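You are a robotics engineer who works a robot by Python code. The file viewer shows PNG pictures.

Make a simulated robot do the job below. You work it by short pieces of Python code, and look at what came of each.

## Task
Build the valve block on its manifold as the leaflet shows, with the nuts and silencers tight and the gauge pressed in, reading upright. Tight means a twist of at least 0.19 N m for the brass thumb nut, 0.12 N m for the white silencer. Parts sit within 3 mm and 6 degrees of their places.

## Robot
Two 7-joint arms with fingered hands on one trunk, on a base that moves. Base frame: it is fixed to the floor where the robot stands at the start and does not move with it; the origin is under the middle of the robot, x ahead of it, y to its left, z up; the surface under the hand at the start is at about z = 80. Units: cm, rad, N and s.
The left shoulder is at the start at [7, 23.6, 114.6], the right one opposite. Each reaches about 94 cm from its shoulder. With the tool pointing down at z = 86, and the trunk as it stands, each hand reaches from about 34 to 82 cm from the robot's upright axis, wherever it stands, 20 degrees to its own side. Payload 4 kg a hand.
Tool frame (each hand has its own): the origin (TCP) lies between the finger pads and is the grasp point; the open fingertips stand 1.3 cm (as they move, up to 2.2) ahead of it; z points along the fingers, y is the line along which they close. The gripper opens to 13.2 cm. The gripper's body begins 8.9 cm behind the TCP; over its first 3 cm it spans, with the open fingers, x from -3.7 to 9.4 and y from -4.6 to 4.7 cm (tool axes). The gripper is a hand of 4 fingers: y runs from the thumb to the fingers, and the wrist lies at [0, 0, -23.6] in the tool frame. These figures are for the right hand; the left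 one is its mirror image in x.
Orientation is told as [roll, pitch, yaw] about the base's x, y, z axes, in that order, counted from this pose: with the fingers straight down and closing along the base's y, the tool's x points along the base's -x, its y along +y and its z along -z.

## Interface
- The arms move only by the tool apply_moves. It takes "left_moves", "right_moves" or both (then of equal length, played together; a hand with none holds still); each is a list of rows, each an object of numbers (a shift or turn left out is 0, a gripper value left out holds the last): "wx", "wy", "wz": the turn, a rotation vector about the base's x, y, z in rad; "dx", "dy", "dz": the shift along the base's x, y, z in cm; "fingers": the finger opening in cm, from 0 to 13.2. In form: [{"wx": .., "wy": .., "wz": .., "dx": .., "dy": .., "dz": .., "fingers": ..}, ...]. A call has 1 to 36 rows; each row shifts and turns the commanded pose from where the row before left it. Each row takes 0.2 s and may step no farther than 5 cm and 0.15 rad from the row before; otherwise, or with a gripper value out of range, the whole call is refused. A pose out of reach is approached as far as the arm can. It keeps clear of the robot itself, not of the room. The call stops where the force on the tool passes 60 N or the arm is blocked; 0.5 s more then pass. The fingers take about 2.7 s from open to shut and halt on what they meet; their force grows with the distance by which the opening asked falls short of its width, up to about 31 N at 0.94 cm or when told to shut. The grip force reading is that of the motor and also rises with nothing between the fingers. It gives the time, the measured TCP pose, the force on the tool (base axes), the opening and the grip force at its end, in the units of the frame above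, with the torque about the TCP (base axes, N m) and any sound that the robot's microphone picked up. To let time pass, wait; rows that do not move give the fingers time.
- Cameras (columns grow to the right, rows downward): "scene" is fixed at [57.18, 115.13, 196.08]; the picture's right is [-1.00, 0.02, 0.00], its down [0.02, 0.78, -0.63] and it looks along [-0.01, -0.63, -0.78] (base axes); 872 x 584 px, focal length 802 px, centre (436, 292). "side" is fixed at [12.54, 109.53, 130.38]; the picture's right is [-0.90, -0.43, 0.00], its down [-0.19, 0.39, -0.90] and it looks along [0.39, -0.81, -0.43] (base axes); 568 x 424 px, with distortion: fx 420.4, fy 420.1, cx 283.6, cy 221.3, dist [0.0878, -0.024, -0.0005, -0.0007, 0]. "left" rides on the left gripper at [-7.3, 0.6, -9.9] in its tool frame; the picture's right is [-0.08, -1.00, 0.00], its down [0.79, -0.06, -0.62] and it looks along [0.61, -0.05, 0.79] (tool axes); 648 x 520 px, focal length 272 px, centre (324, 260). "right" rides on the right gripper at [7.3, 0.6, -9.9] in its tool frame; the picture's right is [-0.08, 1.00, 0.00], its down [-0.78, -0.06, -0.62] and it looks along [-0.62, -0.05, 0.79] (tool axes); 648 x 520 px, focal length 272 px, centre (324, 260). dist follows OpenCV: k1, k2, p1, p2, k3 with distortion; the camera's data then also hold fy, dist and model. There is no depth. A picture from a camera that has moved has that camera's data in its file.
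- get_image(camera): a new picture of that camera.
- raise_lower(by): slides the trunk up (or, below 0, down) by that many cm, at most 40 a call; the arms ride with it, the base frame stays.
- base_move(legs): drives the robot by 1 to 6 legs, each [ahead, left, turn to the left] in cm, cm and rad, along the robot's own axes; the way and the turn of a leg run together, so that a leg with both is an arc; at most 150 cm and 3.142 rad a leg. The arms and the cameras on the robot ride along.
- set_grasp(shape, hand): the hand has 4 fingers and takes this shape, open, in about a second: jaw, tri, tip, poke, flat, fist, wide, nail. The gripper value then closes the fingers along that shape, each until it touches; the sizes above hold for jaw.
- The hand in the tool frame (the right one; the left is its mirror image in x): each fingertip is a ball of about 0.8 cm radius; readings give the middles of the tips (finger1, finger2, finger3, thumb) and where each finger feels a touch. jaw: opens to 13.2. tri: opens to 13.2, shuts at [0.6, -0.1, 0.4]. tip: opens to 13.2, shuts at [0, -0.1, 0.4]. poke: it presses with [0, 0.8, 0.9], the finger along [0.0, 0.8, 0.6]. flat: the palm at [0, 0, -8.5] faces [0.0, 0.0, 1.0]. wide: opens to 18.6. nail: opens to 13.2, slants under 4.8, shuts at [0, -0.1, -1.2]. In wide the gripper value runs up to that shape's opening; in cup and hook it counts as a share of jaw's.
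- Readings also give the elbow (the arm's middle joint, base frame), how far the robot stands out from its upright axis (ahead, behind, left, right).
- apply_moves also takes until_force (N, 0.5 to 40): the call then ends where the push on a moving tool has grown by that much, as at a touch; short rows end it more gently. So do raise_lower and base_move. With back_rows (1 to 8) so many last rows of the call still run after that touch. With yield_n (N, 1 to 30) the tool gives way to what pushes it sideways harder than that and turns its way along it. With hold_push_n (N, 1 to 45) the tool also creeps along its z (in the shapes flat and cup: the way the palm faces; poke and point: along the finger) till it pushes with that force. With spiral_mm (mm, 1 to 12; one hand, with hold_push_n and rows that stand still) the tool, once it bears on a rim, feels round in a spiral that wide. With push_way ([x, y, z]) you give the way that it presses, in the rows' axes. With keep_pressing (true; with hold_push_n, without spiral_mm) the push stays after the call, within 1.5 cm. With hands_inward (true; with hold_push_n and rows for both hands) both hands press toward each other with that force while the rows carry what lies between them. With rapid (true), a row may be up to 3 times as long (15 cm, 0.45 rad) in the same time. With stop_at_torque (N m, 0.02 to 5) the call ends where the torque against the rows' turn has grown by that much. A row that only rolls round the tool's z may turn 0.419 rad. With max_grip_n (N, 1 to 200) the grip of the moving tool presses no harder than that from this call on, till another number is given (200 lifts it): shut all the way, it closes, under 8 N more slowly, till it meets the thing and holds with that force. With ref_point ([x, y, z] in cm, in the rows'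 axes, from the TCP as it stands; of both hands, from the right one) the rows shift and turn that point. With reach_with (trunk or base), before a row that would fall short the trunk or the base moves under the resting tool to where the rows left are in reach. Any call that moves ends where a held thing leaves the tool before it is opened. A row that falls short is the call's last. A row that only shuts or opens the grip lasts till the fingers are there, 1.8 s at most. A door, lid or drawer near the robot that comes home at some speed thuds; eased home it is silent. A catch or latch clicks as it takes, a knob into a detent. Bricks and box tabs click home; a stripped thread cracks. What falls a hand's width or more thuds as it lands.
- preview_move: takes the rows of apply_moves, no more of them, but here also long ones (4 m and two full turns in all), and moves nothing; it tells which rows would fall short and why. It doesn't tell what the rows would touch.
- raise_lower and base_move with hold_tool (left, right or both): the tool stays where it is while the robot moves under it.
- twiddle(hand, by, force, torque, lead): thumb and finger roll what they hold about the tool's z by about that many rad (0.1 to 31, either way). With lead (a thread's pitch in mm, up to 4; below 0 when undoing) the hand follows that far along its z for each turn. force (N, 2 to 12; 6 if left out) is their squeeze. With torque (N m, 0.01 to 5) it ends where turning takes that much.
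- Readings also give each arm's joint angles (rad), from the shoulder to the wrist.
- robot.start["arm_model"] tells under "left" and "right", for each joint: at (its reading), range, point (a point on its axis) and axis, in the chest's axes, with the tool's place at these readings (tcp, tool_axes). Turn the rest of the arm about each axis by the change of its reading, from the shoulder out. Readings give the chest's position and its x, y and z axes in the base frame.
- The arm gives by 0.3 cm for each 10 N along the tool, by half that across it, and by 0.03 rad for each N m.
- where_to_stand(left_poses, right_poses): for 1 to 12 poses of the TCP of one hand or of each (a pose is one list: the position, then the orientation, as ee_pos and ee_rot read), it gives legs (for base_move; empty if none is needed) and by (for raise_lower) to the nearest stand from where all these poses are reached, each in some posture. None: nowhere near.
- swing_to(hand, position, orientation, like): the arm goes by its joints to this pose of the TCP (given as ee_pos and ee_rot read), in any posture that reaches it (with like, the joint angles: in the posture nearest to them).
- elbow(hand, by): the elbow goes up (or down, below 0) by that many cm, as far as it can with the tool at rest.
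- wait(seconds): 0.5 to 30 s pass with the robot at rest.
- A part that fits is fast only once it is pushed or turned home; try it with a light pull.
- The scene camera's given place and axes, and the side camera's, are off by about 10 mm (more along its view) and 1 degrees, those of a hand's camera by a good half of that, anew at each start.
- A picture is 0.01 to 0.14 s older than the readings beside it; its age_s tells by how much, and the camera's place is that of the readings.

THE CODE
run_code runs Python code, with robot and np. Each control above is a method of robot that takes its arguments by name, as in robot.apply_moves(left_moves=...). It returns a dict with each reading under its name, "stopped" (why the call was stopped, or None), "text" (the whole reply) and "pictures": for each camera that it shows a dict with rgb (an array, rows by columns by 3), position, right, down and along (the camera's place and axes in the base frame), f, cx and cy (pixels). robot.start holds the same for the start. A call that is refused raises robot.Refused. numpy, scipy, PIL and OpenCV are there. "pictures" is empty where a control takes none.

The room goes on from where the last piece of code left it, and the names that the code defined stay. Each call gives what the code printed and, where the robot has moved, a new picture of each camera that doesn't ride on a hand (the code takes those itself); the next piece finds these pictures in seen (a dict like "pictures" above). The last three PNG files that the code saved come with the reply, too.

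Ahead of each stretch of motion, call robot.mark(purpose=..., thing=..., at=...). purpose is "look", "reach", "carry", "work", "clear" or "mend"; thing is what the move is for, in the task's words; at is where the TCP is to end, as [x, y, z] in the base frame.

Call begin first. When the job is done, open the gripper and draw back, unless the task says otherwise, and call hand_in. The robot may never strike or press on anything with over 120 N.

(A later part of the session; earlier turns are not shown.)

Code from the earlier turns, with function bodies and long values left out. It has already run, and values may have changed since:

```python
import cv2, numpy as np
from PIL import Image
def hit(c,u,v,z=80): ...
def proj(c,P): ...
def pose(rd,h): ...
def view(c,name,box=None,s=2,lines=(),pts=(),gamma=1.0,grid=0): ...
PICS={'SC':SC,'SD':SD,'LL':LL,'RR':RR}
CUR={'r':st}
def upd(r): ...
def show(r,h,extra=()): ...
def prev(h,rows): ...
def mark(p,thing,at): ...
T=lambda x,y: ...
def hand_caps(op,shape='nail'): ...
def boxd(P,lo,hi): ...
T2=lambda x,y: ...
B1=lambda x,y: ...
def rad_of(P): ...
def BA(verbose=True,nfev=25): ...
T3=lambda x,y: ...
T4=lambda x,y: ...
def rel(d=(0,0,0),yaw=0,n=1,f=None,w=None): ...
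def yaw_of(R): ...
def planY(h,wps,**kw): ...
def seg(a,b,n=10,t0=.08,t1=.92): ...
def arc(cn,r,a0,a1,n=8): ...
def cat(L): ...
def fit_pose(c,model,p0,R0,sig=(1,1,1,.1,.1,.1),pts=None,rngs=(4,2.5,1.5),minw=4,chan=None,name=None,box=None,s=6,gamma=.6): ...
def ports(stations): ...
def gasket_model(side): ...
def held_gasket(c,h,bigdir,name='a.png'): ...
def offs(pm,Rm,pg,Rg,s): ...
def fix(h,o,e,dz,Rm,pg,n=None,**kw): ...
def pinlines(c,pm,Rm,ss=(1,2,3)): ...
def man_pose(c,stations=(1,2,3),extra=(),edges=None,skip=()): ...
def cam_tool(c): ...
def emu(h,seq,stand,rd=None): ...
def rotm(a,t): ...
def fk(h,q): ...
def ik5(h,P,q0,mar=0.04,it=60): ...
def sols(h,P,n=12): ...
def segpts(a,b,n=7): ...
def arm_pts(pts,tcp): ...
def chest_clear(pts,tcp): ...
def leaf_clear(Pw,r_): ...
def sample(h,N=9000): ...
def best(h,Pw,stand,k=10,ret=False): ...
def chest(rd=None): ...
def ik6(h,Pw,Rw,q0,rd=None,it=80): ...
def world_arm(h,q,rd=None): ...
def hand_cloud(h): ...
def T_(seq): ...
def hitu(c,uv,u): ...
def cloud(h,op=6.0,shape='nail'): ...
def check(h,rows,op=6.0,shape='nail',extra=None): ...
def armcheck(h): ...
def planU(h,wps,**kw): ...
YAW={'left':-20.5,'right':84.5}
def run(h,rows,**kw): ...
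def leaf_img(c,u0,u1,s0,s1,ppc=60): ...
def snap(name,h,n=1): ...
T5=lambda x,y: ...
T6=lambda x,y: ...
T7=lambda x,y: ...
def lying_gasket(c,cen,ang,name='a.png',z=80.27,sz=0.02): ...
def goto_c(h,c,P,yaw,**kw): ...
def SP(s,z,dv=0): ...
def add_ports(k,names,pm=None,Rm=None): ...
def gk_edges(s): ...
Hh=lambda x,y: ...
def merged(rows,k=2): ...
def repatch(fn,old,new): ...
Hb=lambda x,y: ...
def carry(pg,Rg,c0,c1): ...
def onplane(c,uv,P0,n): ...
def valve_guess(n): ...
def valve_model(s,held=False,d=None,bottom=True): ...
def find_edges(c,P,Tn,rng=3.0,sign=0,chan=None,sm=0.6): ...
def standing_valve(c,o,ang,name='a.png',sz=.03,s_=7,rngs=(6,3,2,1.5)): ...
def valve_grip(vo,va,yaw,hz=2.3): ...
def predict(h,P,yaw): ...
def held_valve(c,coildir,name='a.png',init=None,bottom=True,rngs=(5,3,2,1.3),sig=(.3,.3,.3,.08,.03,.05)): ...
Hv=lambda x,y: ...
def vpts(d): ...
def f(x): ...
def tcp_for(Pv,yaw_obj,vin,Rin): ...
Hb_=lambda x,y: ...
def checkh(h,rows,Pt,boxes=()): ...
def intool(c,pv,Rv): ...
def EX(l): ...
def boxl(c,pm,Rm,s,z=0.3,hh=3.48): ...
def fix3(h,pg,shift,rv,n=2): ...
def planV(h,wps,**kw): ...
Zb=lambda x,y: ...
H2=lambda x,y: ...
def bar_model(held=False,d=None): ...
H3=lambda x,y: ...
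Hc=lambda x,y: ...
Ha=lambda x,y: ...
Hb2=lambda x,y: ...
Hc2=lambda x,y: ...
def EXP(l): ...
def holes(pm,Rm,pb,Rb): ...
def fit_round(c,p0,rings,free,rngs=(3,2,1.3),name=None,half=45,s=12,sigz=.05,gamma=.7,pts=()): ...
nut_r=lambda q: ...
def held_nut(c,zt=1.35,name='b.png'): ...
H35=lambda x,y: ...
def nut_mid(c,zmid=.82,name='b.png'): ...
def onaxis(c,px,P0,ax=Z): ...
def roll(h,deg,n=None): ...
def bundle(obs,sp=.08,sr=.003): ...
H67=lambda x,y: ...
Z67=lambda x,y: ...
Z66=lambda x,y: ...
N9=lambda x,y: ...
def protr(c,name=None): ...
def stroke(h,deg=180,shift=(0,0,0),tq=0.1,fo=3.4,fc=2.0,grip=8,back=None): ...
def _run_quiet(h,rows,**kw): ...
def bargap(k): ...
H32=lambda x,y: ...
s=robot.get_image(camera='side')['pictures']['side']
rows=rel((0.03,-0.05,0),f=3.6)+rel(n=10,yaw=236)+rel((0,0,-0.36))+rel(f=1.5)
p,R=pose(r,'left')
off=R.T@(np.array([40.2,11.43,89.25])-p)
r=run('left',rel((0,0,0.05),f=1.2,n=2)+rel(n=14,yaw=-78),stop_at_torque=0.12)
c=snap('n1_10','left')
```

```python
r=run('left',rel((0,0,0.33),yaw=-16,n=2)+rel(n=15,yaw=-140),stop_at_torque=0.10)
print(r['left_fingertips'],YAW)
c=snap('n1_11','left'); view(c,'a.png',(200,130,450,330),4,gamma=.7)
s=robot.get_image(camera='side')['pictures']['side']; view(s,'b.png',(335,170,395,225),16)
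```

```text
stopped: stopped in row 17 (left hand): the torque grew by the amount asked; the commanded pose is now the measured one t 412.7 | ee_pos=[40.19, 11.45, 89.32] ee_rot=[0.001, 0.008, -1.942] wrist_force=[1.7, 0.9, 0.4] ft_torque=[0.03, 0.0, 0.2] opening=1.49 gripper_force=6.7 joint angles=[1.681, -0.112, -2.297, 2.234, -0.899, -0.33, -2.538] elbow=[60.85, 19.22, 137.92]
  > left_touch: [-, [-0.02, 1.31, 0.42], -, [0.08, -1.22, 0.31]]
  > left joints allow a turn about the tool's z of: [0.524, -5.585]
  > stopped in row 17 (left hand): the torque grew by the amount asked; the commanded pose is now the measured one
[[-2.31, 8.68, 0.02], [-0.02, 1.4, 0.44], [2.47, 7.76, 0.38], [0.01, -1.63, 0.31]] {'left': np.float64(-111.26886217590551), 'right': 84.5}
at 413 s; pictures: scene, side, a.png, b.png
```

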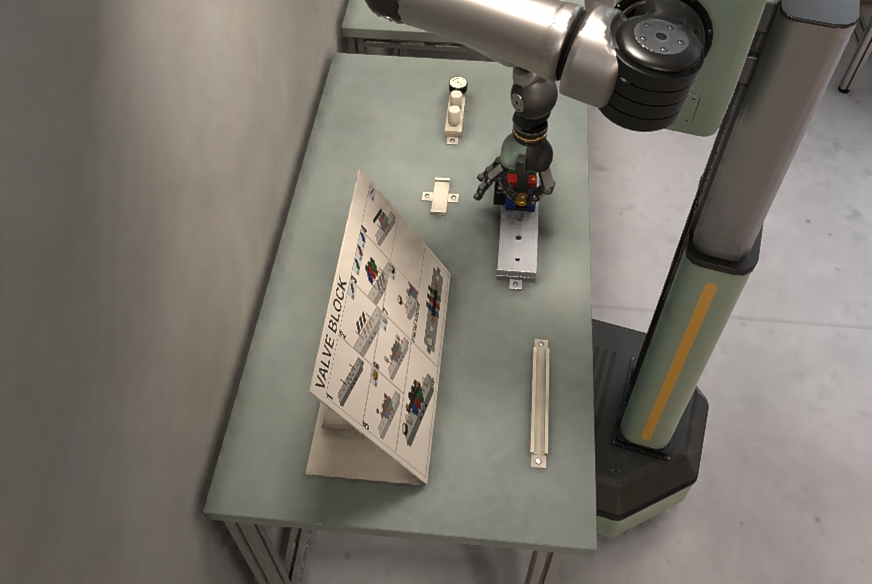

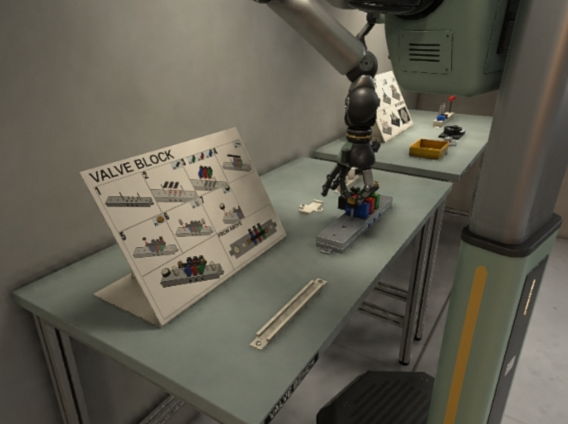

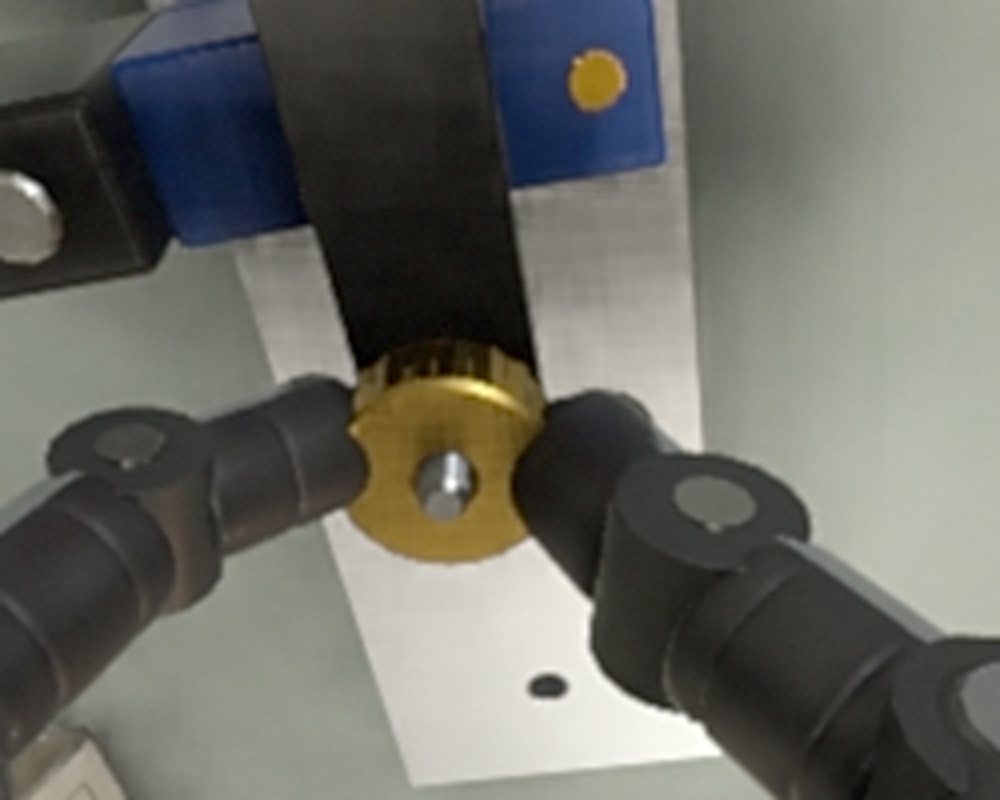

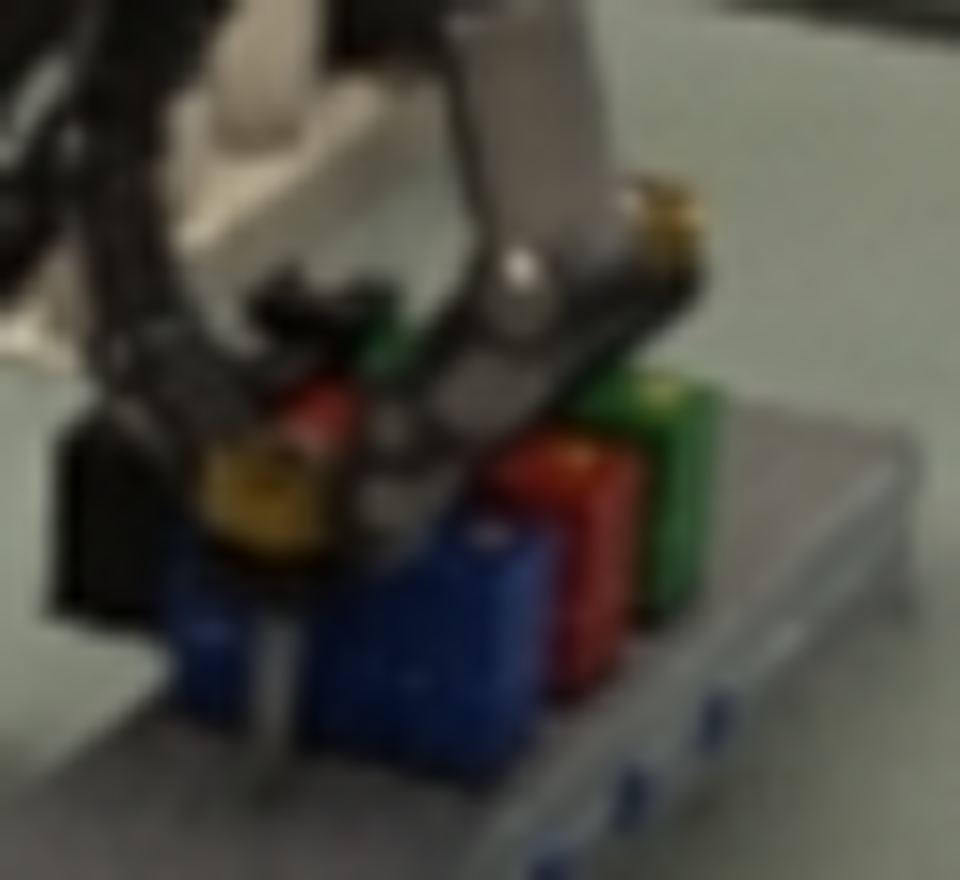

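```python
r=run('left',rel(f=0.7)+rel(n=8,yaw=-14)+rel(n=3),stop_at_torque=0.08)
print(r['text']); print(YAW)
c=snap('n1_12','left'); view(c,'a.png',(200,130,450,330),4,gamma=.7)
```

```text
stopped: None t 416.0 | ee_pos=[40.17, 11.47, 89.31] ee_rot=[0.0, 0.012, -2.184] wrist_force=[0.3, 1.3, -0.4] ft_torque=[0.02, -0.04, 0.22] opening=1.49 gripper_force=18.2 joint angles=[1.698, -0.131, -2.311, 2.234, -0.878, -0.323, -2.766] elbow=[60.36, 18.74, 138.43]
  > left_touch: [-, [-0.01, 1.33, 0.47], -, [0.11, -1.11, 0.32]]
  > left joints allow a turn about the tool's z of: [0.175, -5.934]
t: 416.0
left_ee_pos: [40.17, 11.47, 89.31]
left_ee_rot: [0.0, 0.012, -2.184]
left_wrist_force: [0.3, 1.3, -0.4]
left_mean force: [0.64, 0.71, -1.59]
left_ft_torque: [0.02, -0.04, 0.22]
left_opening: 1.49
left_gripper_force: 18.2
left_shape: tip
left_fingertips: [[-2.21, 8.88, -0.09], [-0.04, 1.35, 0.5], [2.39, 7.94, 0.27], [0.01, -1.48, 0.28]]
left_touch: [-, [-0.01, 1.33, 0.47], -, [0.11, -1.11, 0.32]]
left_joint angles: [1.698, -0.131, -2.311, 2.234, -0.878, -0.323, -2.766]
left_elbow: [60.36, 18.74, 138.43]
right_ee_pos: [47.65, -30.6, 120.1]
right_ee_rot: [-0.007, 0.001, 1.474]
right_wrist_force: [0.2, 0.1, 0.8]
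right_mean force: [0.12, -0.03, -0.28]
right_ft_torque: [0.02, -0.04, 0.06]
right_opening: 6.59
right_gripper_force: 0.0
right_shape: nail
right_fingertips: [[2.27, 10.33, -1.18], [-0.06, 4.1, 0.08], [-2.27, 10.29, -1.19], [0.02, -4.3, 0.06]]
right_joint angles: [2.529, 0.925, -2.354, 2.004, -1.391, 0.482, -0.929]
right_elbow: [18.9, -37.11, 153.56]
left joints allow a turn about the tool's z of: [0.175, -5.934]
trunk travel left (down, up): [-84.3, 9.7]
robot x, y, heading: [16.34, 17.08, -0.362]
stands out: [54.3, 28.8, 29.8, 58.6]
chest position: [16.32, 17.21, 136.47]
chest axes: [[0.9367, -0.3502, -0.0031], [0.3502, 0.9367, 0.0014], [0.0024, -0.0024, 1.0]]
{'left': np.float64(-125.1339824565718), 'right': 84.5}
at 416 s; pictures: scene, side, a.png
```

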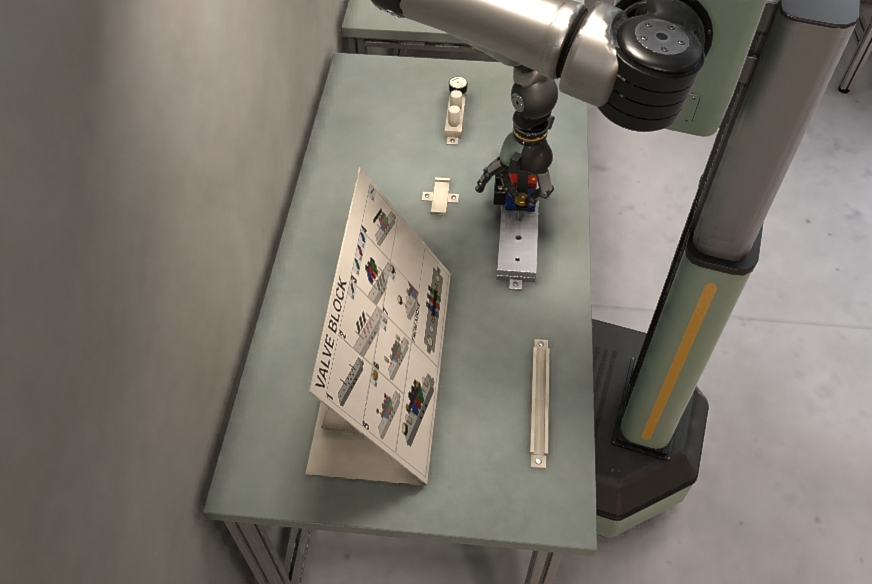

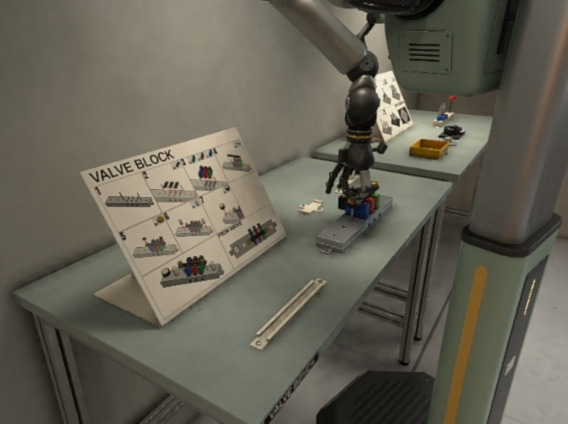

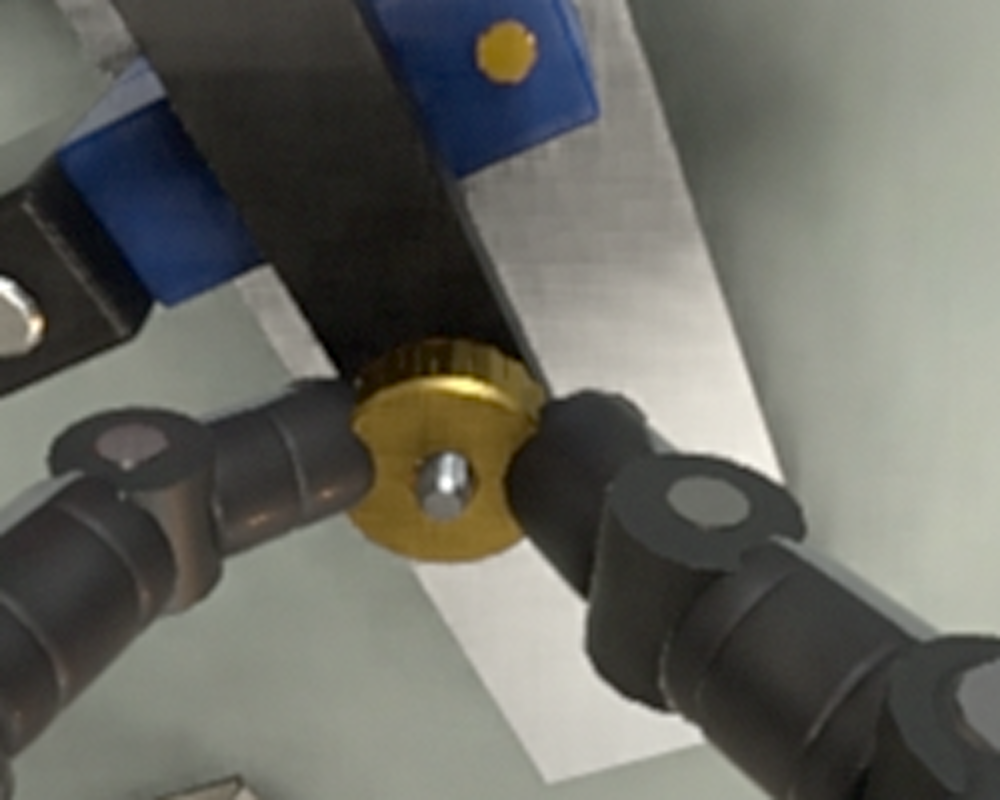

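```python
rs=[robot.get_image(camera='left') for _ in range(4)]
print([ (x.get('t'),x.get('left_ft_torque')) for x in rs]); print(list(rs[0].keys()))
```

```text
[(None, None), (None, None), (None, None), (None, None)]
['stopped', 'text', 'taken', 'pictures']
at 416 s; pictures: none, as the robot has not moved
```

```python
def tq(h,n=6):
    T=[]
    for i in range(n):
        r=upd(robot.wait(seconds=0.5)); T.append([r['left_ft_torque'][2],r['right_ft_torque'][2]])
    T=np.array(T); print(T.T, T.mean(0), T.std(0)); return T
T=tq('left',5); print(CUR['r']['text'][:600])
```

```text
[[ 0.23  0.23  0.23  0.21  0.25]
 [-0.03 -0.03 -0.01 -0.01 -0.03]] [ 0.23 -0.02] [0.01 0.01]
t: 418.6
left_ee_pos: [40.17, 11.47, 89.31]
left_ee_rot: [0.0, 0.012, -2.184]
left_wrist_force: [0.7, 0.3, -1.8]
left_mean force: [0.98, 0.93, -1.47]
left_ft_torque: [0.06, -0.04, 0.25]
left_opening: 1.49
left_gripper_force: 18.2
left_shape: tip
left_fingertips: [[-2.21, 8.88, -0.09], [-0.04, 1.35, 0.5], [2.39, 7.94, 0.27], [0.01, -1.48, 0.28]]
left_touch: [-, [0.03, 1.32, 0.53], -, [0.1, -1.32, 0.28]]
left_joint angles: [1.698, -0.131, -2.311, 2.234, -0.878, -0.323, -2.766]
left_elbow: [60.36, 18.74, 138.43]
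right_ee_pos: [47.65, -30.6, 120.1]
right_ee_rot: [-0.007, 0.001, 1.474]
right_wrist_
at 419 s; pictures: scene, side
```

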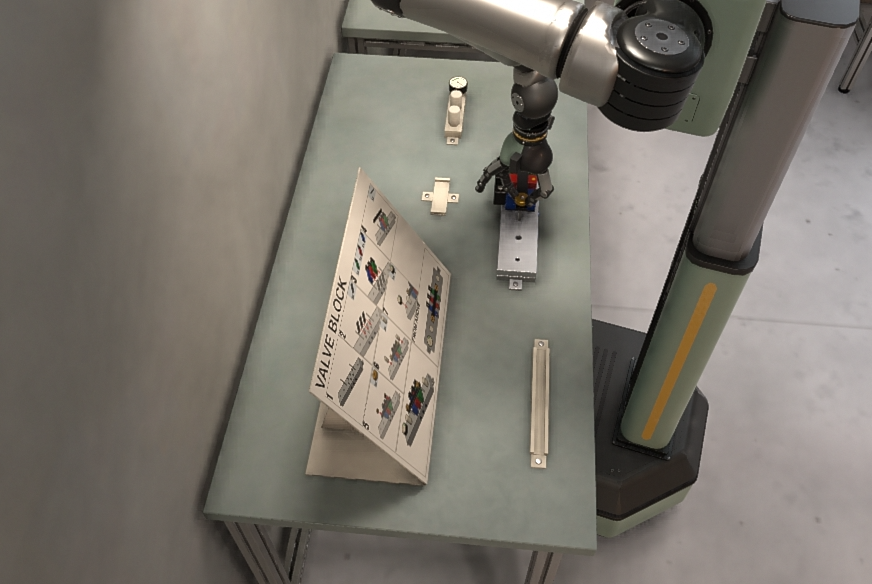

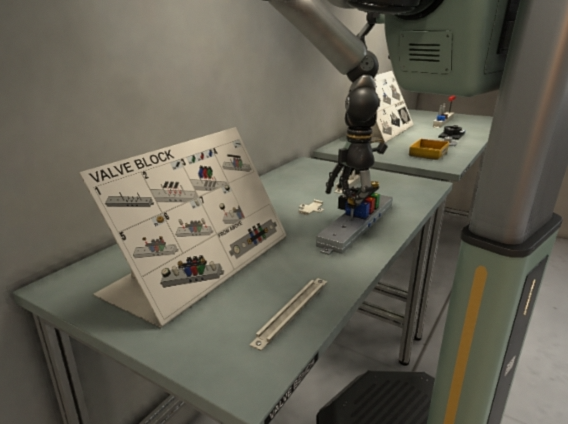

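```python
r=_run_quiet('left',rel((0,0,-0.12),f=3.4)+rel(n=3,yaw=58)); print(r['left_ft_torque'],r['left_ee_pos'])
r=_run_quiet('left',rel(f=0.7),max_grip_n=20); print(r['left_ft_torque'],r['left_ee_pos'],r['left_gripper_force'],r['left_opening'])
r=run('left',rel(n=16,yaw=-56),stop_at_torque=0.28)
print(YAW); T=tq('left',3)
c=snap('n1_13','left'); view(c,'a.png',(200,130,450,330),4,gamma=.7)
s=robot.get_image(camera='side')['pictures']['side']; view(s,'b.png',(335,170,395,225),16)
```

```text
[0.01, -0.01, 0.01] [40.09, 11.31, 89.03]
[0.02, -0.02, -0.04] [40.07, 11.39, 89.07] 19.7 2.27
stopped: stopped in row 13 (left hand): the torque grew by the amount asked; the commanded pose is now the measured one t 425.2 | ee_pos=[40.07, 11.41, 89.11] ee_rot=[0.001, 0.012, -1.897] wrist_force=[-0.9, 1.3, 1.0] ft_torque=[0.01, 0.0, 0.22] opening=2.13 gripper_force=20.0 joint angles=[1.672, -0.112, -2.293, 2.229, -0.909, -0.33, -2.494] elbow=[60.67, 19.37, 137.81]
  > left_touch: [-, [-0.1, 1.18, 0.41], -, [0.1, -1.28, 0.25]]
  > left joints allow a turn about the tool's z of: [0.524, -5.585]
  > stopped in row 13 (left hand): the torque grew by the amount asked; the commanded pose is now the measured one
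{'left': np.float64(-108.69078126939941), 'right': 84.5}
[[ 0.22  0.23  0.22]
 [ 0.    0.   -0.05]] [ 0.22 -0.02] [0.   0.02]
at 427 s; pictures: scene, side, a.png, b.png
```

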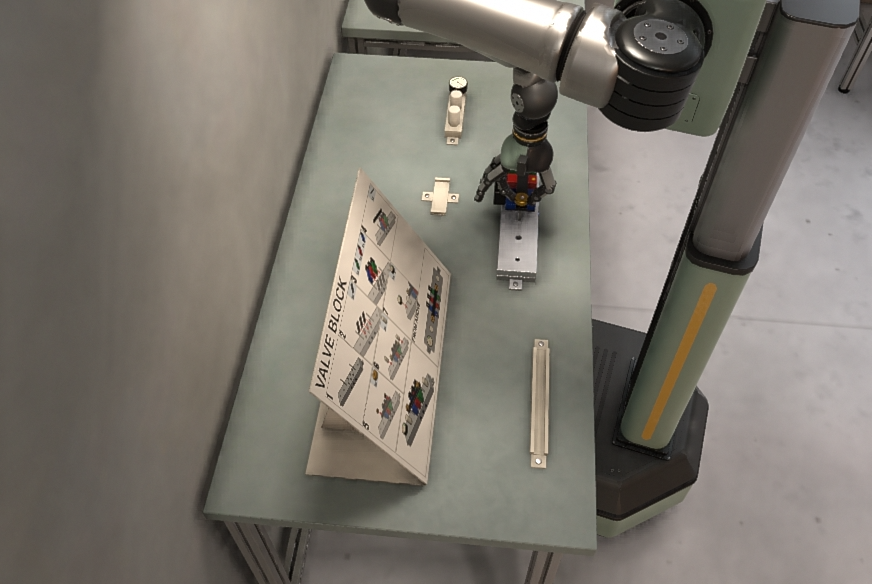

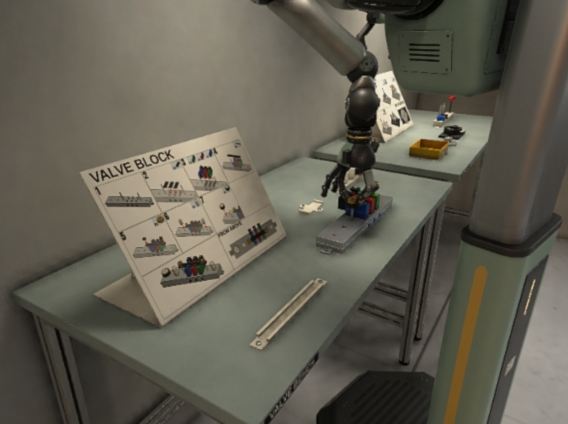

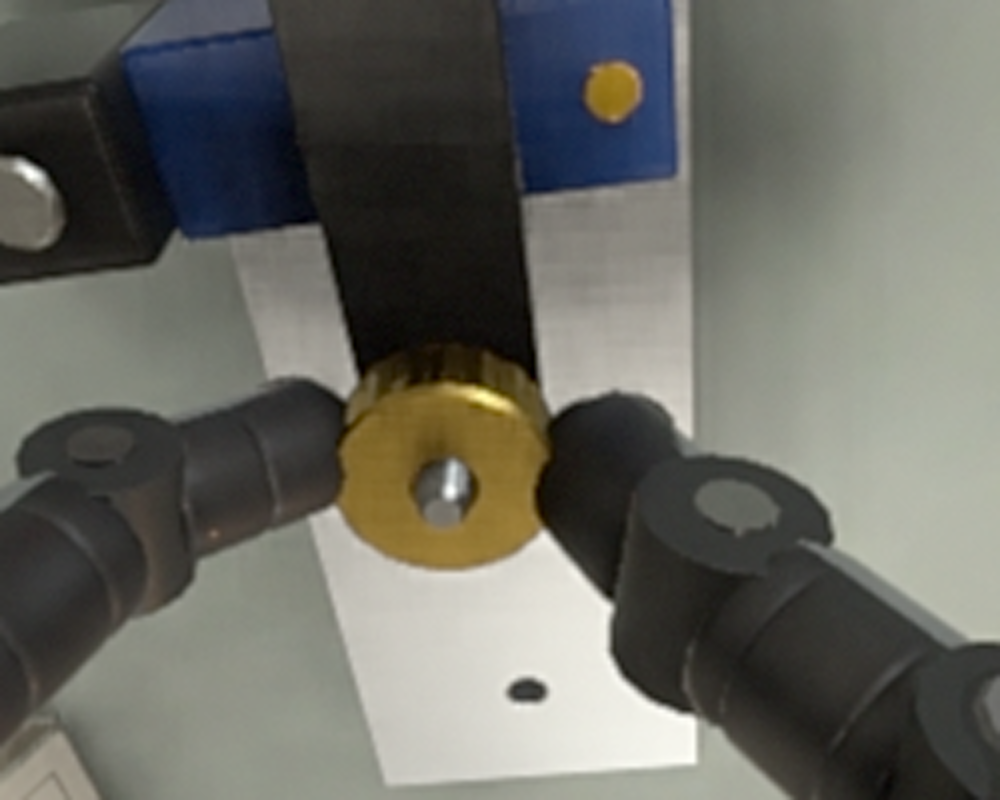

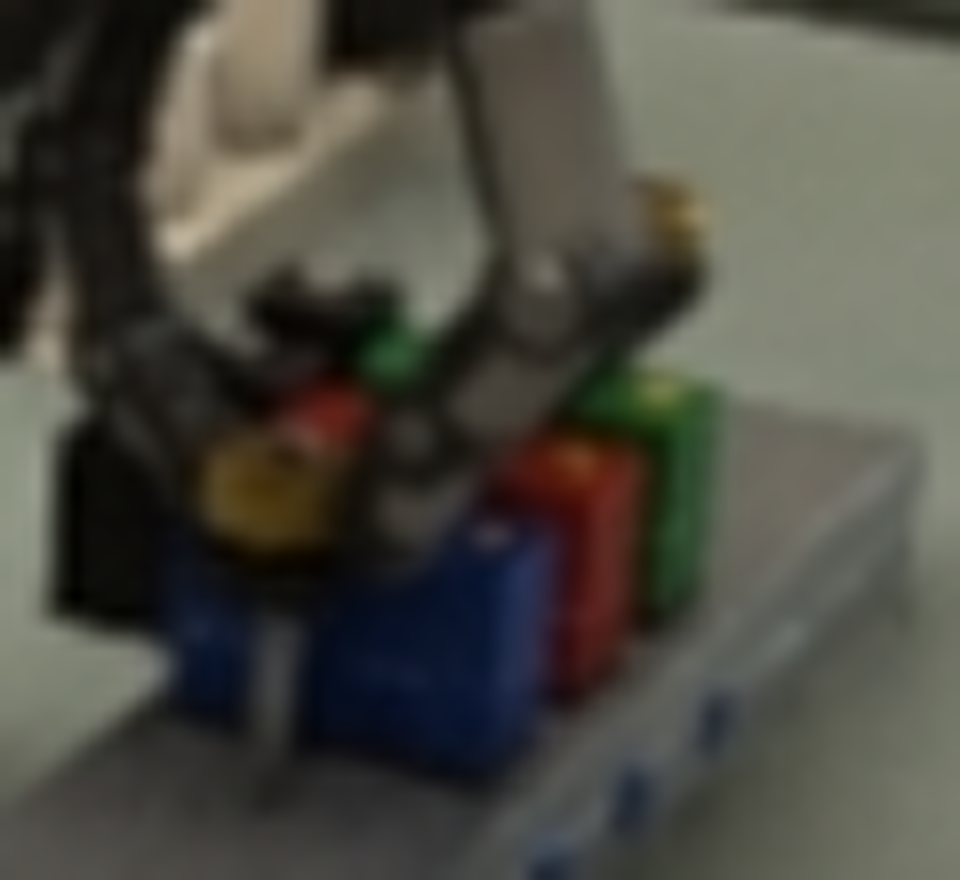

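```python
r=run('left',rel(n=6,yaw=-20),stop_at_torque=0.14)
print(YAW); T=tq('left',3)
```

```text
stopped: None t 429.4 | ee_pos=[40.05, 11.41, 89.11] ee_rot=[0.001, 0.016, -2.245] wrist_force=[-0.6, 0.3, -0.2] ft_torque=[0.0, -0.01, 0.3] opening=2.13 gripper_force=20.0 joint angles=[1.696, -0.138, -2.314, 2.232, -0.876, -0.328, -2.826] elbow=[60.39, 18.64, 138.69]
  > left_touch: [-, [-0.12, 1.28, 0.37], -, [0.16, -1.25, 0.28]]
  > left joints allow a turn about the tool's z of: [0.175, -5.934]
{'left': np.float64(-128.6299417005341), 'right': 84.5}
[[ 0.36  0.33  0.3 ]
 [-0.02 -0.04  0.03]] [ 0.33 -0.01] [0.02 0.03]
at 431 s; pictures: scene, side
```

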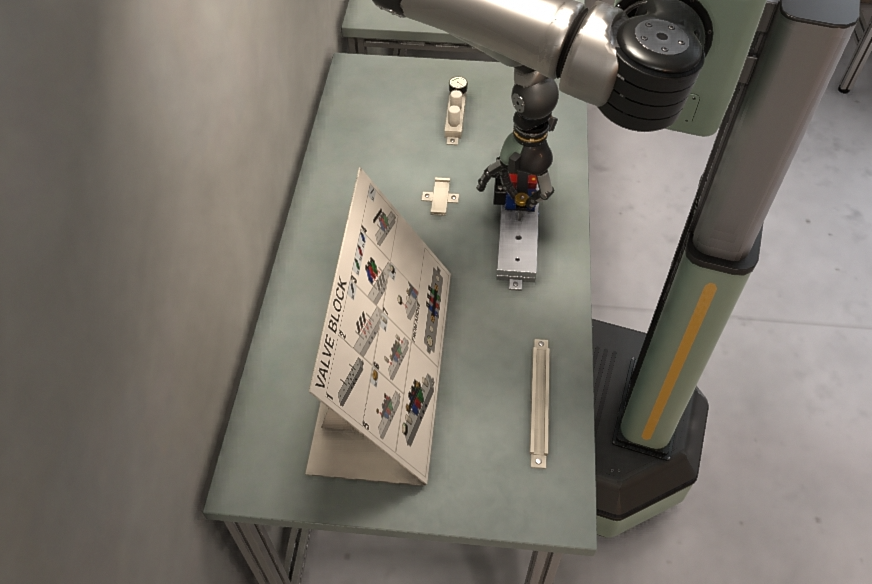

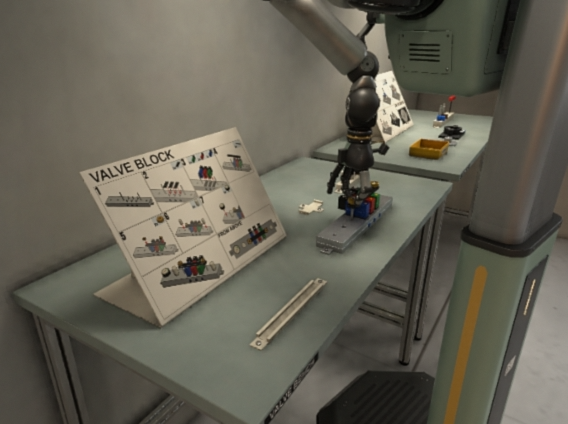

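```python
N2=np.array([38.36,-2.87,89.25])
mark('reach','brass thumb nut',N2)
r=_run_quiet('left',rel(f=3.8)); p,R=pose(r,'left'); print(p,YAW,r['left_ft_torque'])
rows=planV('left',[(p+[0,0,2.6],YAW['left']+12),((p+N2)/2+[0,0,3.6],20),(N2+[0,0,2.4],165)],rstep=.145)
print(len(rows)); prev('left',rows)
r=run('left',rows)
c=snap('n2_a','left'); view(c,'a.png',(200,130,450,330),4,gamma=.7,pts=[proj(c,[38.38,-2.9,89.45]),proj(c,[38.38,-2.9,89.05])])
```

```text
[40.07 11.4  89.06] {'left': np.float64(-129.2592785815137), 'right': 84.5} [0.02, 0.0, 0.0]
38
38 rows: every row is in reach
left fingertips at the last pose, as now bent (base frame): [[32.4, -11.1, 93.0], [37.4, -5.1, 91.3], [36.7, -12.9, 93.0], [39.5, 0.1, 91.5]]
stopped: None t 441.0 | ee_pos=[38.5, -2.79, 91.62] ee_rot=[0.002, -0.006, 2.878] wrist_force=[0.1, -0.3, -0.4] ft_torque=[-0.01, 0.02, 0.02] opening=3.88 gripper_force=0.0 joint angles=[1.454, -0.216, -1.918, 1.829, -1.281, -0.19, 2.131] elbow=[58.1, 15.66, 131.73]
  > left joints allow a turn about the tool's z of: [2.793, -0.873]
at 441 s; pictures: scene, side, a.png
```

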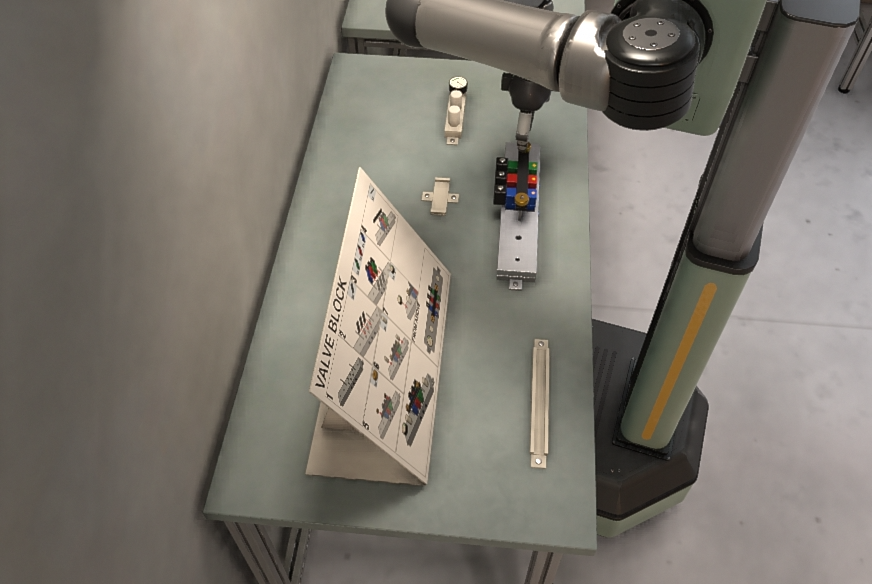

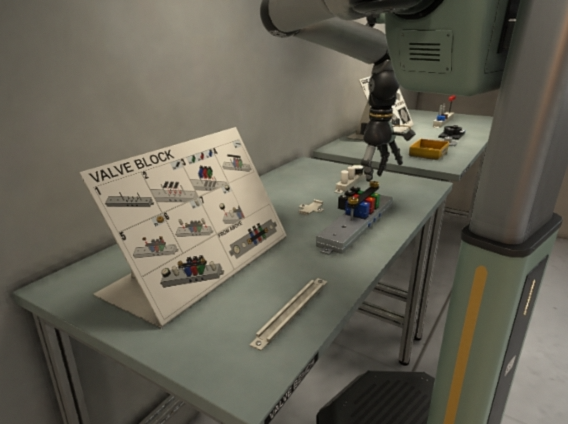

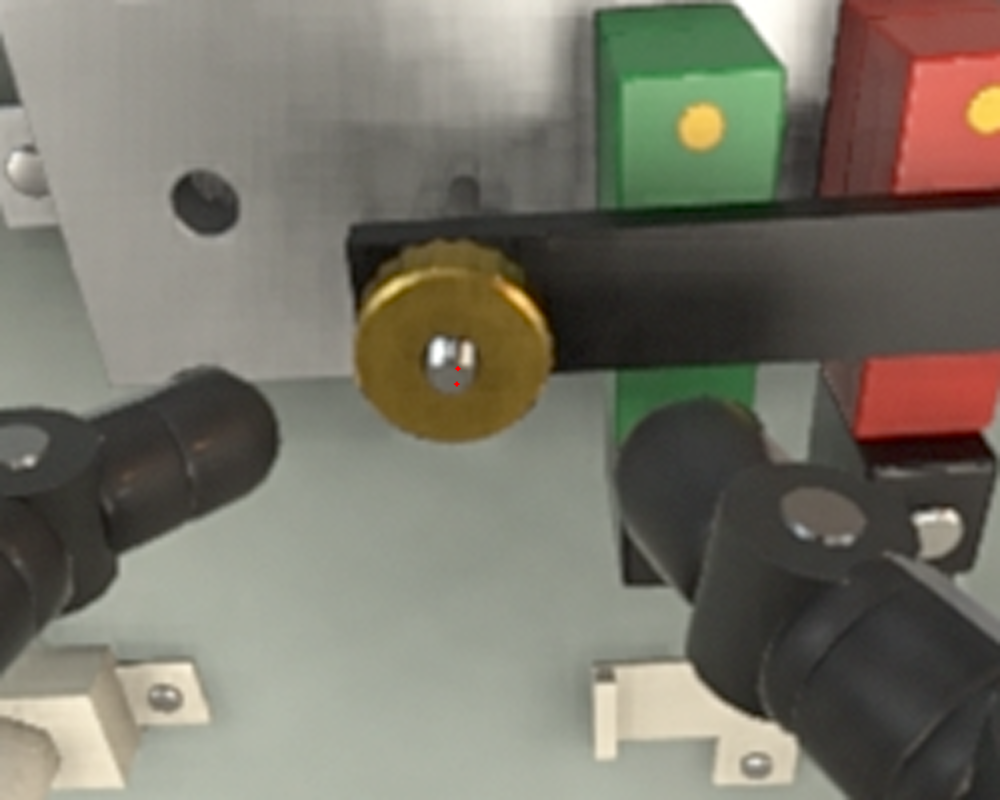

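```python
print(hit(c,200+450/4-.4,130+378/4-.4,89.45))
r=_run_quiet('left',rel((-0.2,-0.14,-1.6),n=2,f=3.4)+rel((0,0,-0.78),n=2),until_force=6); print(r['stopped'],r['left_ee_pos'],r['left_wrist_force'])
mark('work','brass thumb nut',N2)
r=_run_quiet('left',rel(f=0.9),max_grip_n=18); print(r['left_ee_pos'],r['left_wrist_force'],r['left_ft_torque'],r['left_gripper_force'],r['left_opening'],r['left_touch'])
c=snap('n2_b','left'); view(c,'a.png',(200,130,450,330),4,gamma=.7)
p,R=pose(r,'left'); off=R.T@(np.array([38.28,-2.96,89.25])-p); print('nut in tool',off)
```

```text
[38.28 -2.96 89.45]
None [38.21, -3.2, 89.28] [0.5, -0.3, -0.2]
[38.13, -3.04, 89.29] [-1.9, 1.6, 0.0] [-0.03, 0.01, 0.03] 14.5 1.96 [None, [0.19, 1.02, 0.4], None, [0.15, -1.53, 0.3]]
nut in tool [ 0.12 -0.12  0.04]
at 444 s; pictures: scene, side, a.png
```

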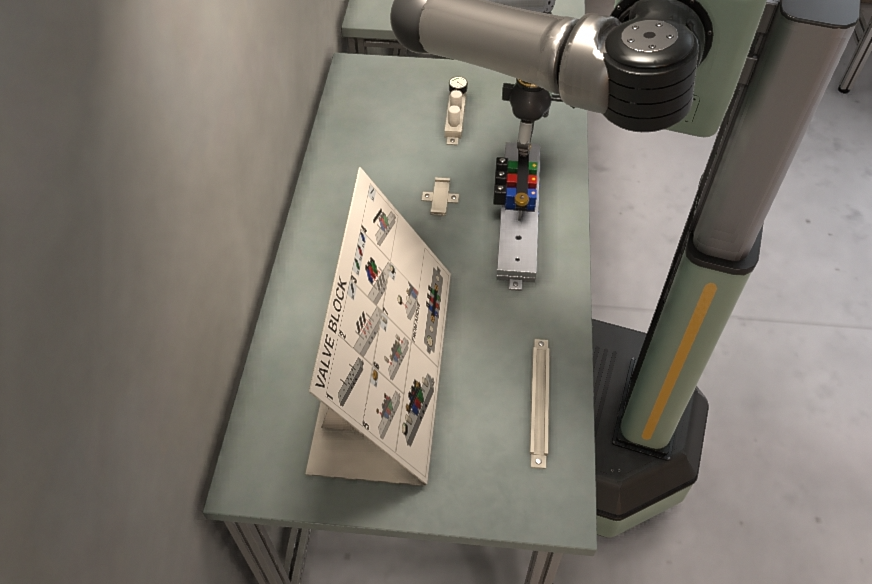

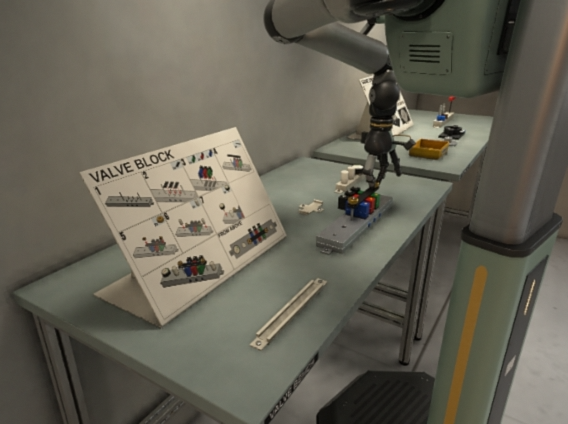

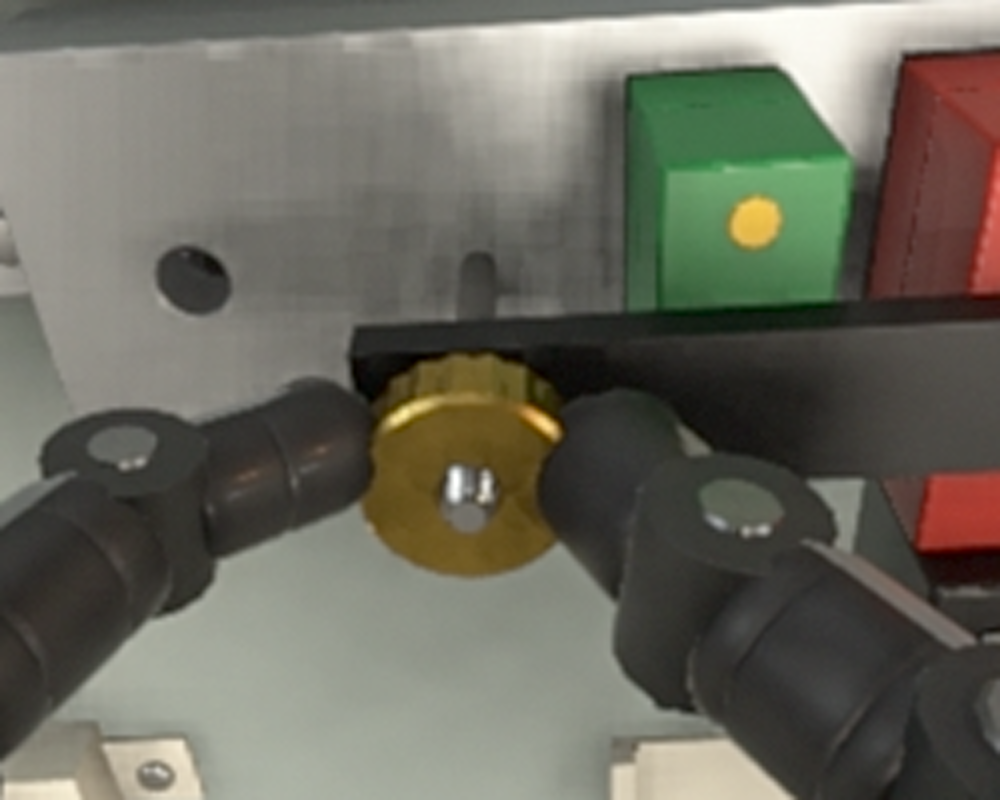

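```python
rows=rel((0.12,0.1,0),yaw=-30,n=5,f=0.7)+rel((0,0,-0.12),yaw=-24,n=4)+rel(yaw=-84,n=16)
r=run('left',rows,stop_at_torque=0.29,max_grip_n=20)
print(YAW); T=tq('left',3)
c=snap('n2_c','left'); view(c,'a.png',(200,130,450,330),4,gamma=.7)
s=robot.get_image(camera='side')['pictures']['side']; view(s,'b.png',(335,170,395,225),16)
```

```text
stopped: None t 450.5 | ee_pos=[39.1, -2.59, 89.17] ee_rot=[0.01, -0.014, 0.476] wrist_force=[10.2, 8.2, 0.3] ft_torque=[0.06, -0.01, 0.0] opening=1.39 gripper_force=20.6 joint angles=[1.491, -0.264, -2.026, 1.789, -1.176, -0.166, -0.271] elbow=[57.06, 14.71, 132.2]
  > left_touch: [-, [-0.02, 1.14, 0.42], -, [0.08, -0.96, 0.16]]
  > left joints allow a turn about the tool's z of: [2.793, -3.316]
{'left': np.float64(27.280812462658748), 'right': 84.5}
[[-0.04  0.01 -0.04]
 [ 0.    0.04  0.  ]] [-0.02  0.01] [0.02 0.02]
at 452 s; pictures: scene, side, a.png, b.png
```

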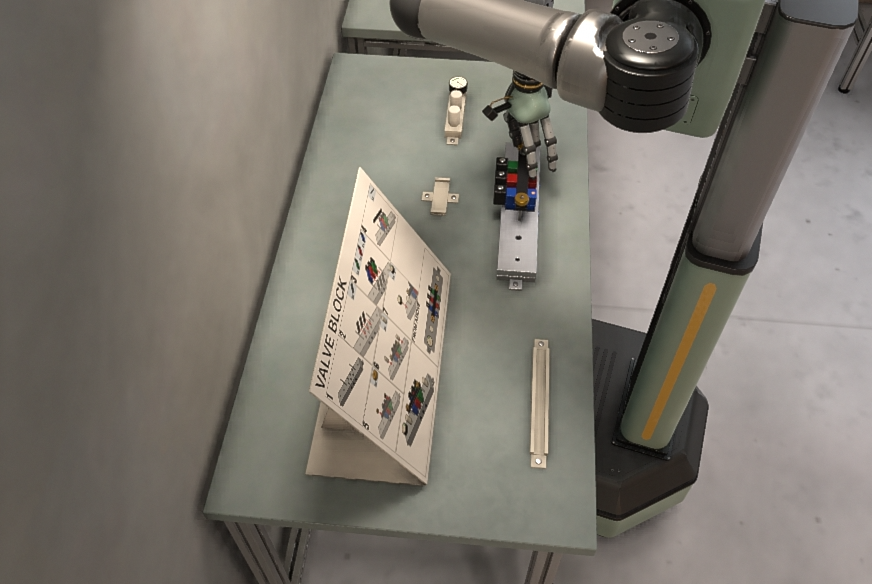

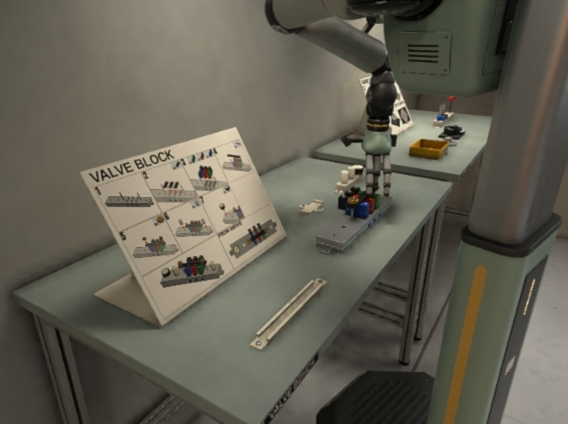

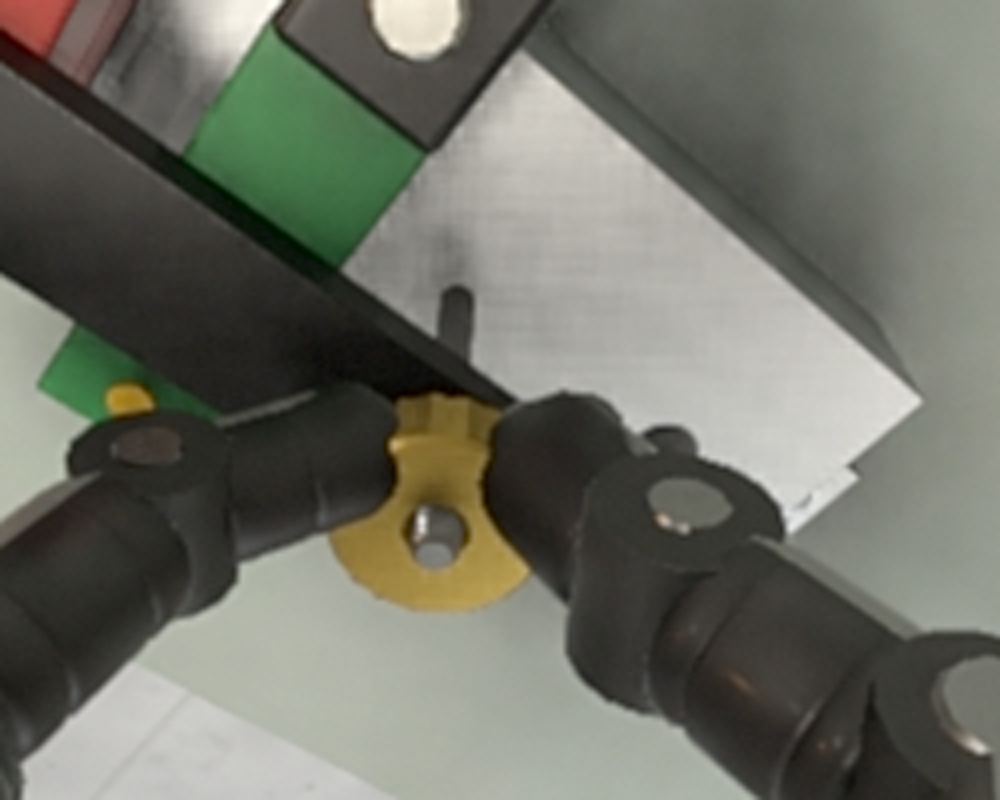

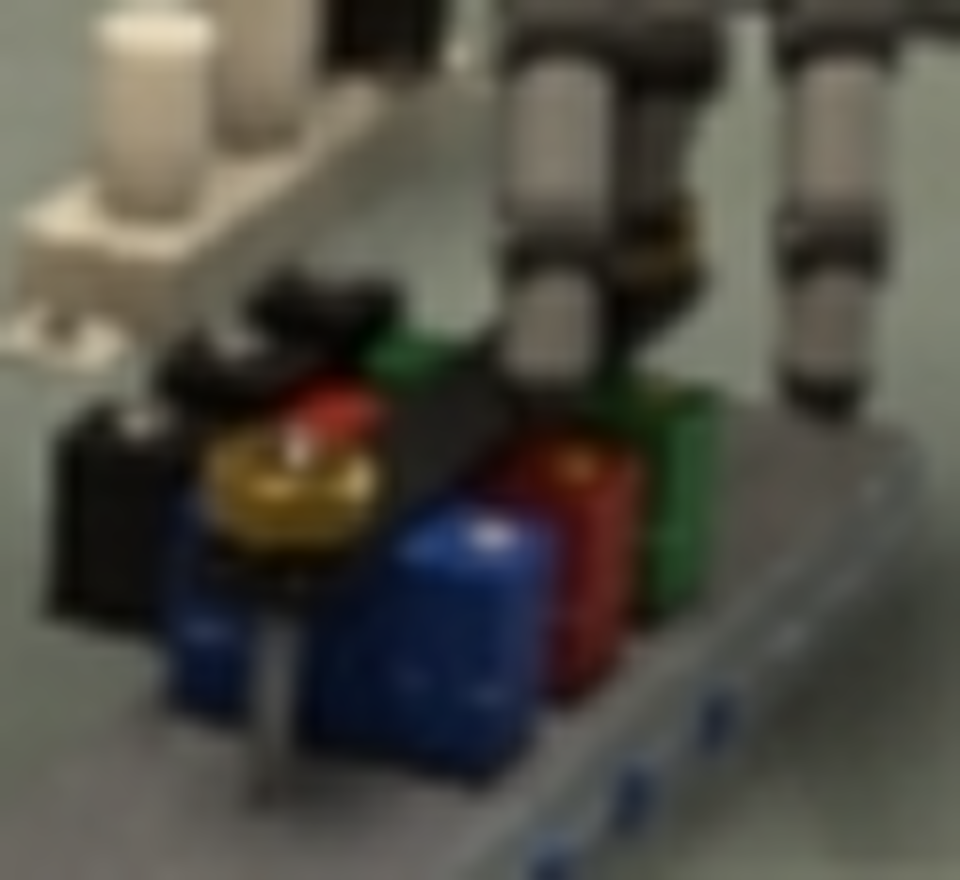

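```python
def cc(n):
    c=dict(PICS[n]); return c
ims=[]
for n,ctr in [('n1_8',(310,249)),('n1_13',(311,252)),('n2_a',(313,219)),('n2_b',(317,252)),('n2_c',(309,263)),('n1_6',(318,253))]:
    ims.append(view(PICS[n],None,(ctr[0]-32,ctr[1]-36,ctr[0]+32,ctr[1]+28),8,gamma=.7))
Image.fromarray(np.vstack([np.hstack(ims[:3]),np.hstack(ims[3:])])).save('a.png')
print(CUR['r']['text'][:700])
```

```text
t: 452.1
left_ee_pos: [39.13, -2.56, 89.11]
left_ee_rot: [0.01, -0.015, 0.471]
left_wrist_force: [12.1, 8.8, 0.4]
left_mean force: [11.71, 8.03, 1.78]
left_ft_torque: [-0.01, 0.13, -0.04]
left_opening: 1.38
left_gripper_force: 19.7
left_shape: tip
left_fingertips: [[-2.28, 7.85, 0.42], [-0.02, 1.2, 0.37], [2.31, 7.69, 0.3], [0.01, -1.38, 0.27]]
left_touch: [-, [0.12, 1.09, 0.39], -, [0.16, -0.98, 0.14]]
left_joint angles: [1.491, -0.264, -2.028, 1.789, -1.175, -0.168, -0.274]
left_elbow: [57.39, 14.6, 132.22]
right_ee_pos: [47.71, -30.42, 120.04]
right_ee_rot: [-0.007, 0.003, 1.474]
right_wrist_force: [0.2, -0.7, 0.6]
right_mean force: [-0.19, 0.09, 0.12]
right_ft_torque: [0.0, 0.03, 0.0]
ri
at 452 s; pictures: a.png
```

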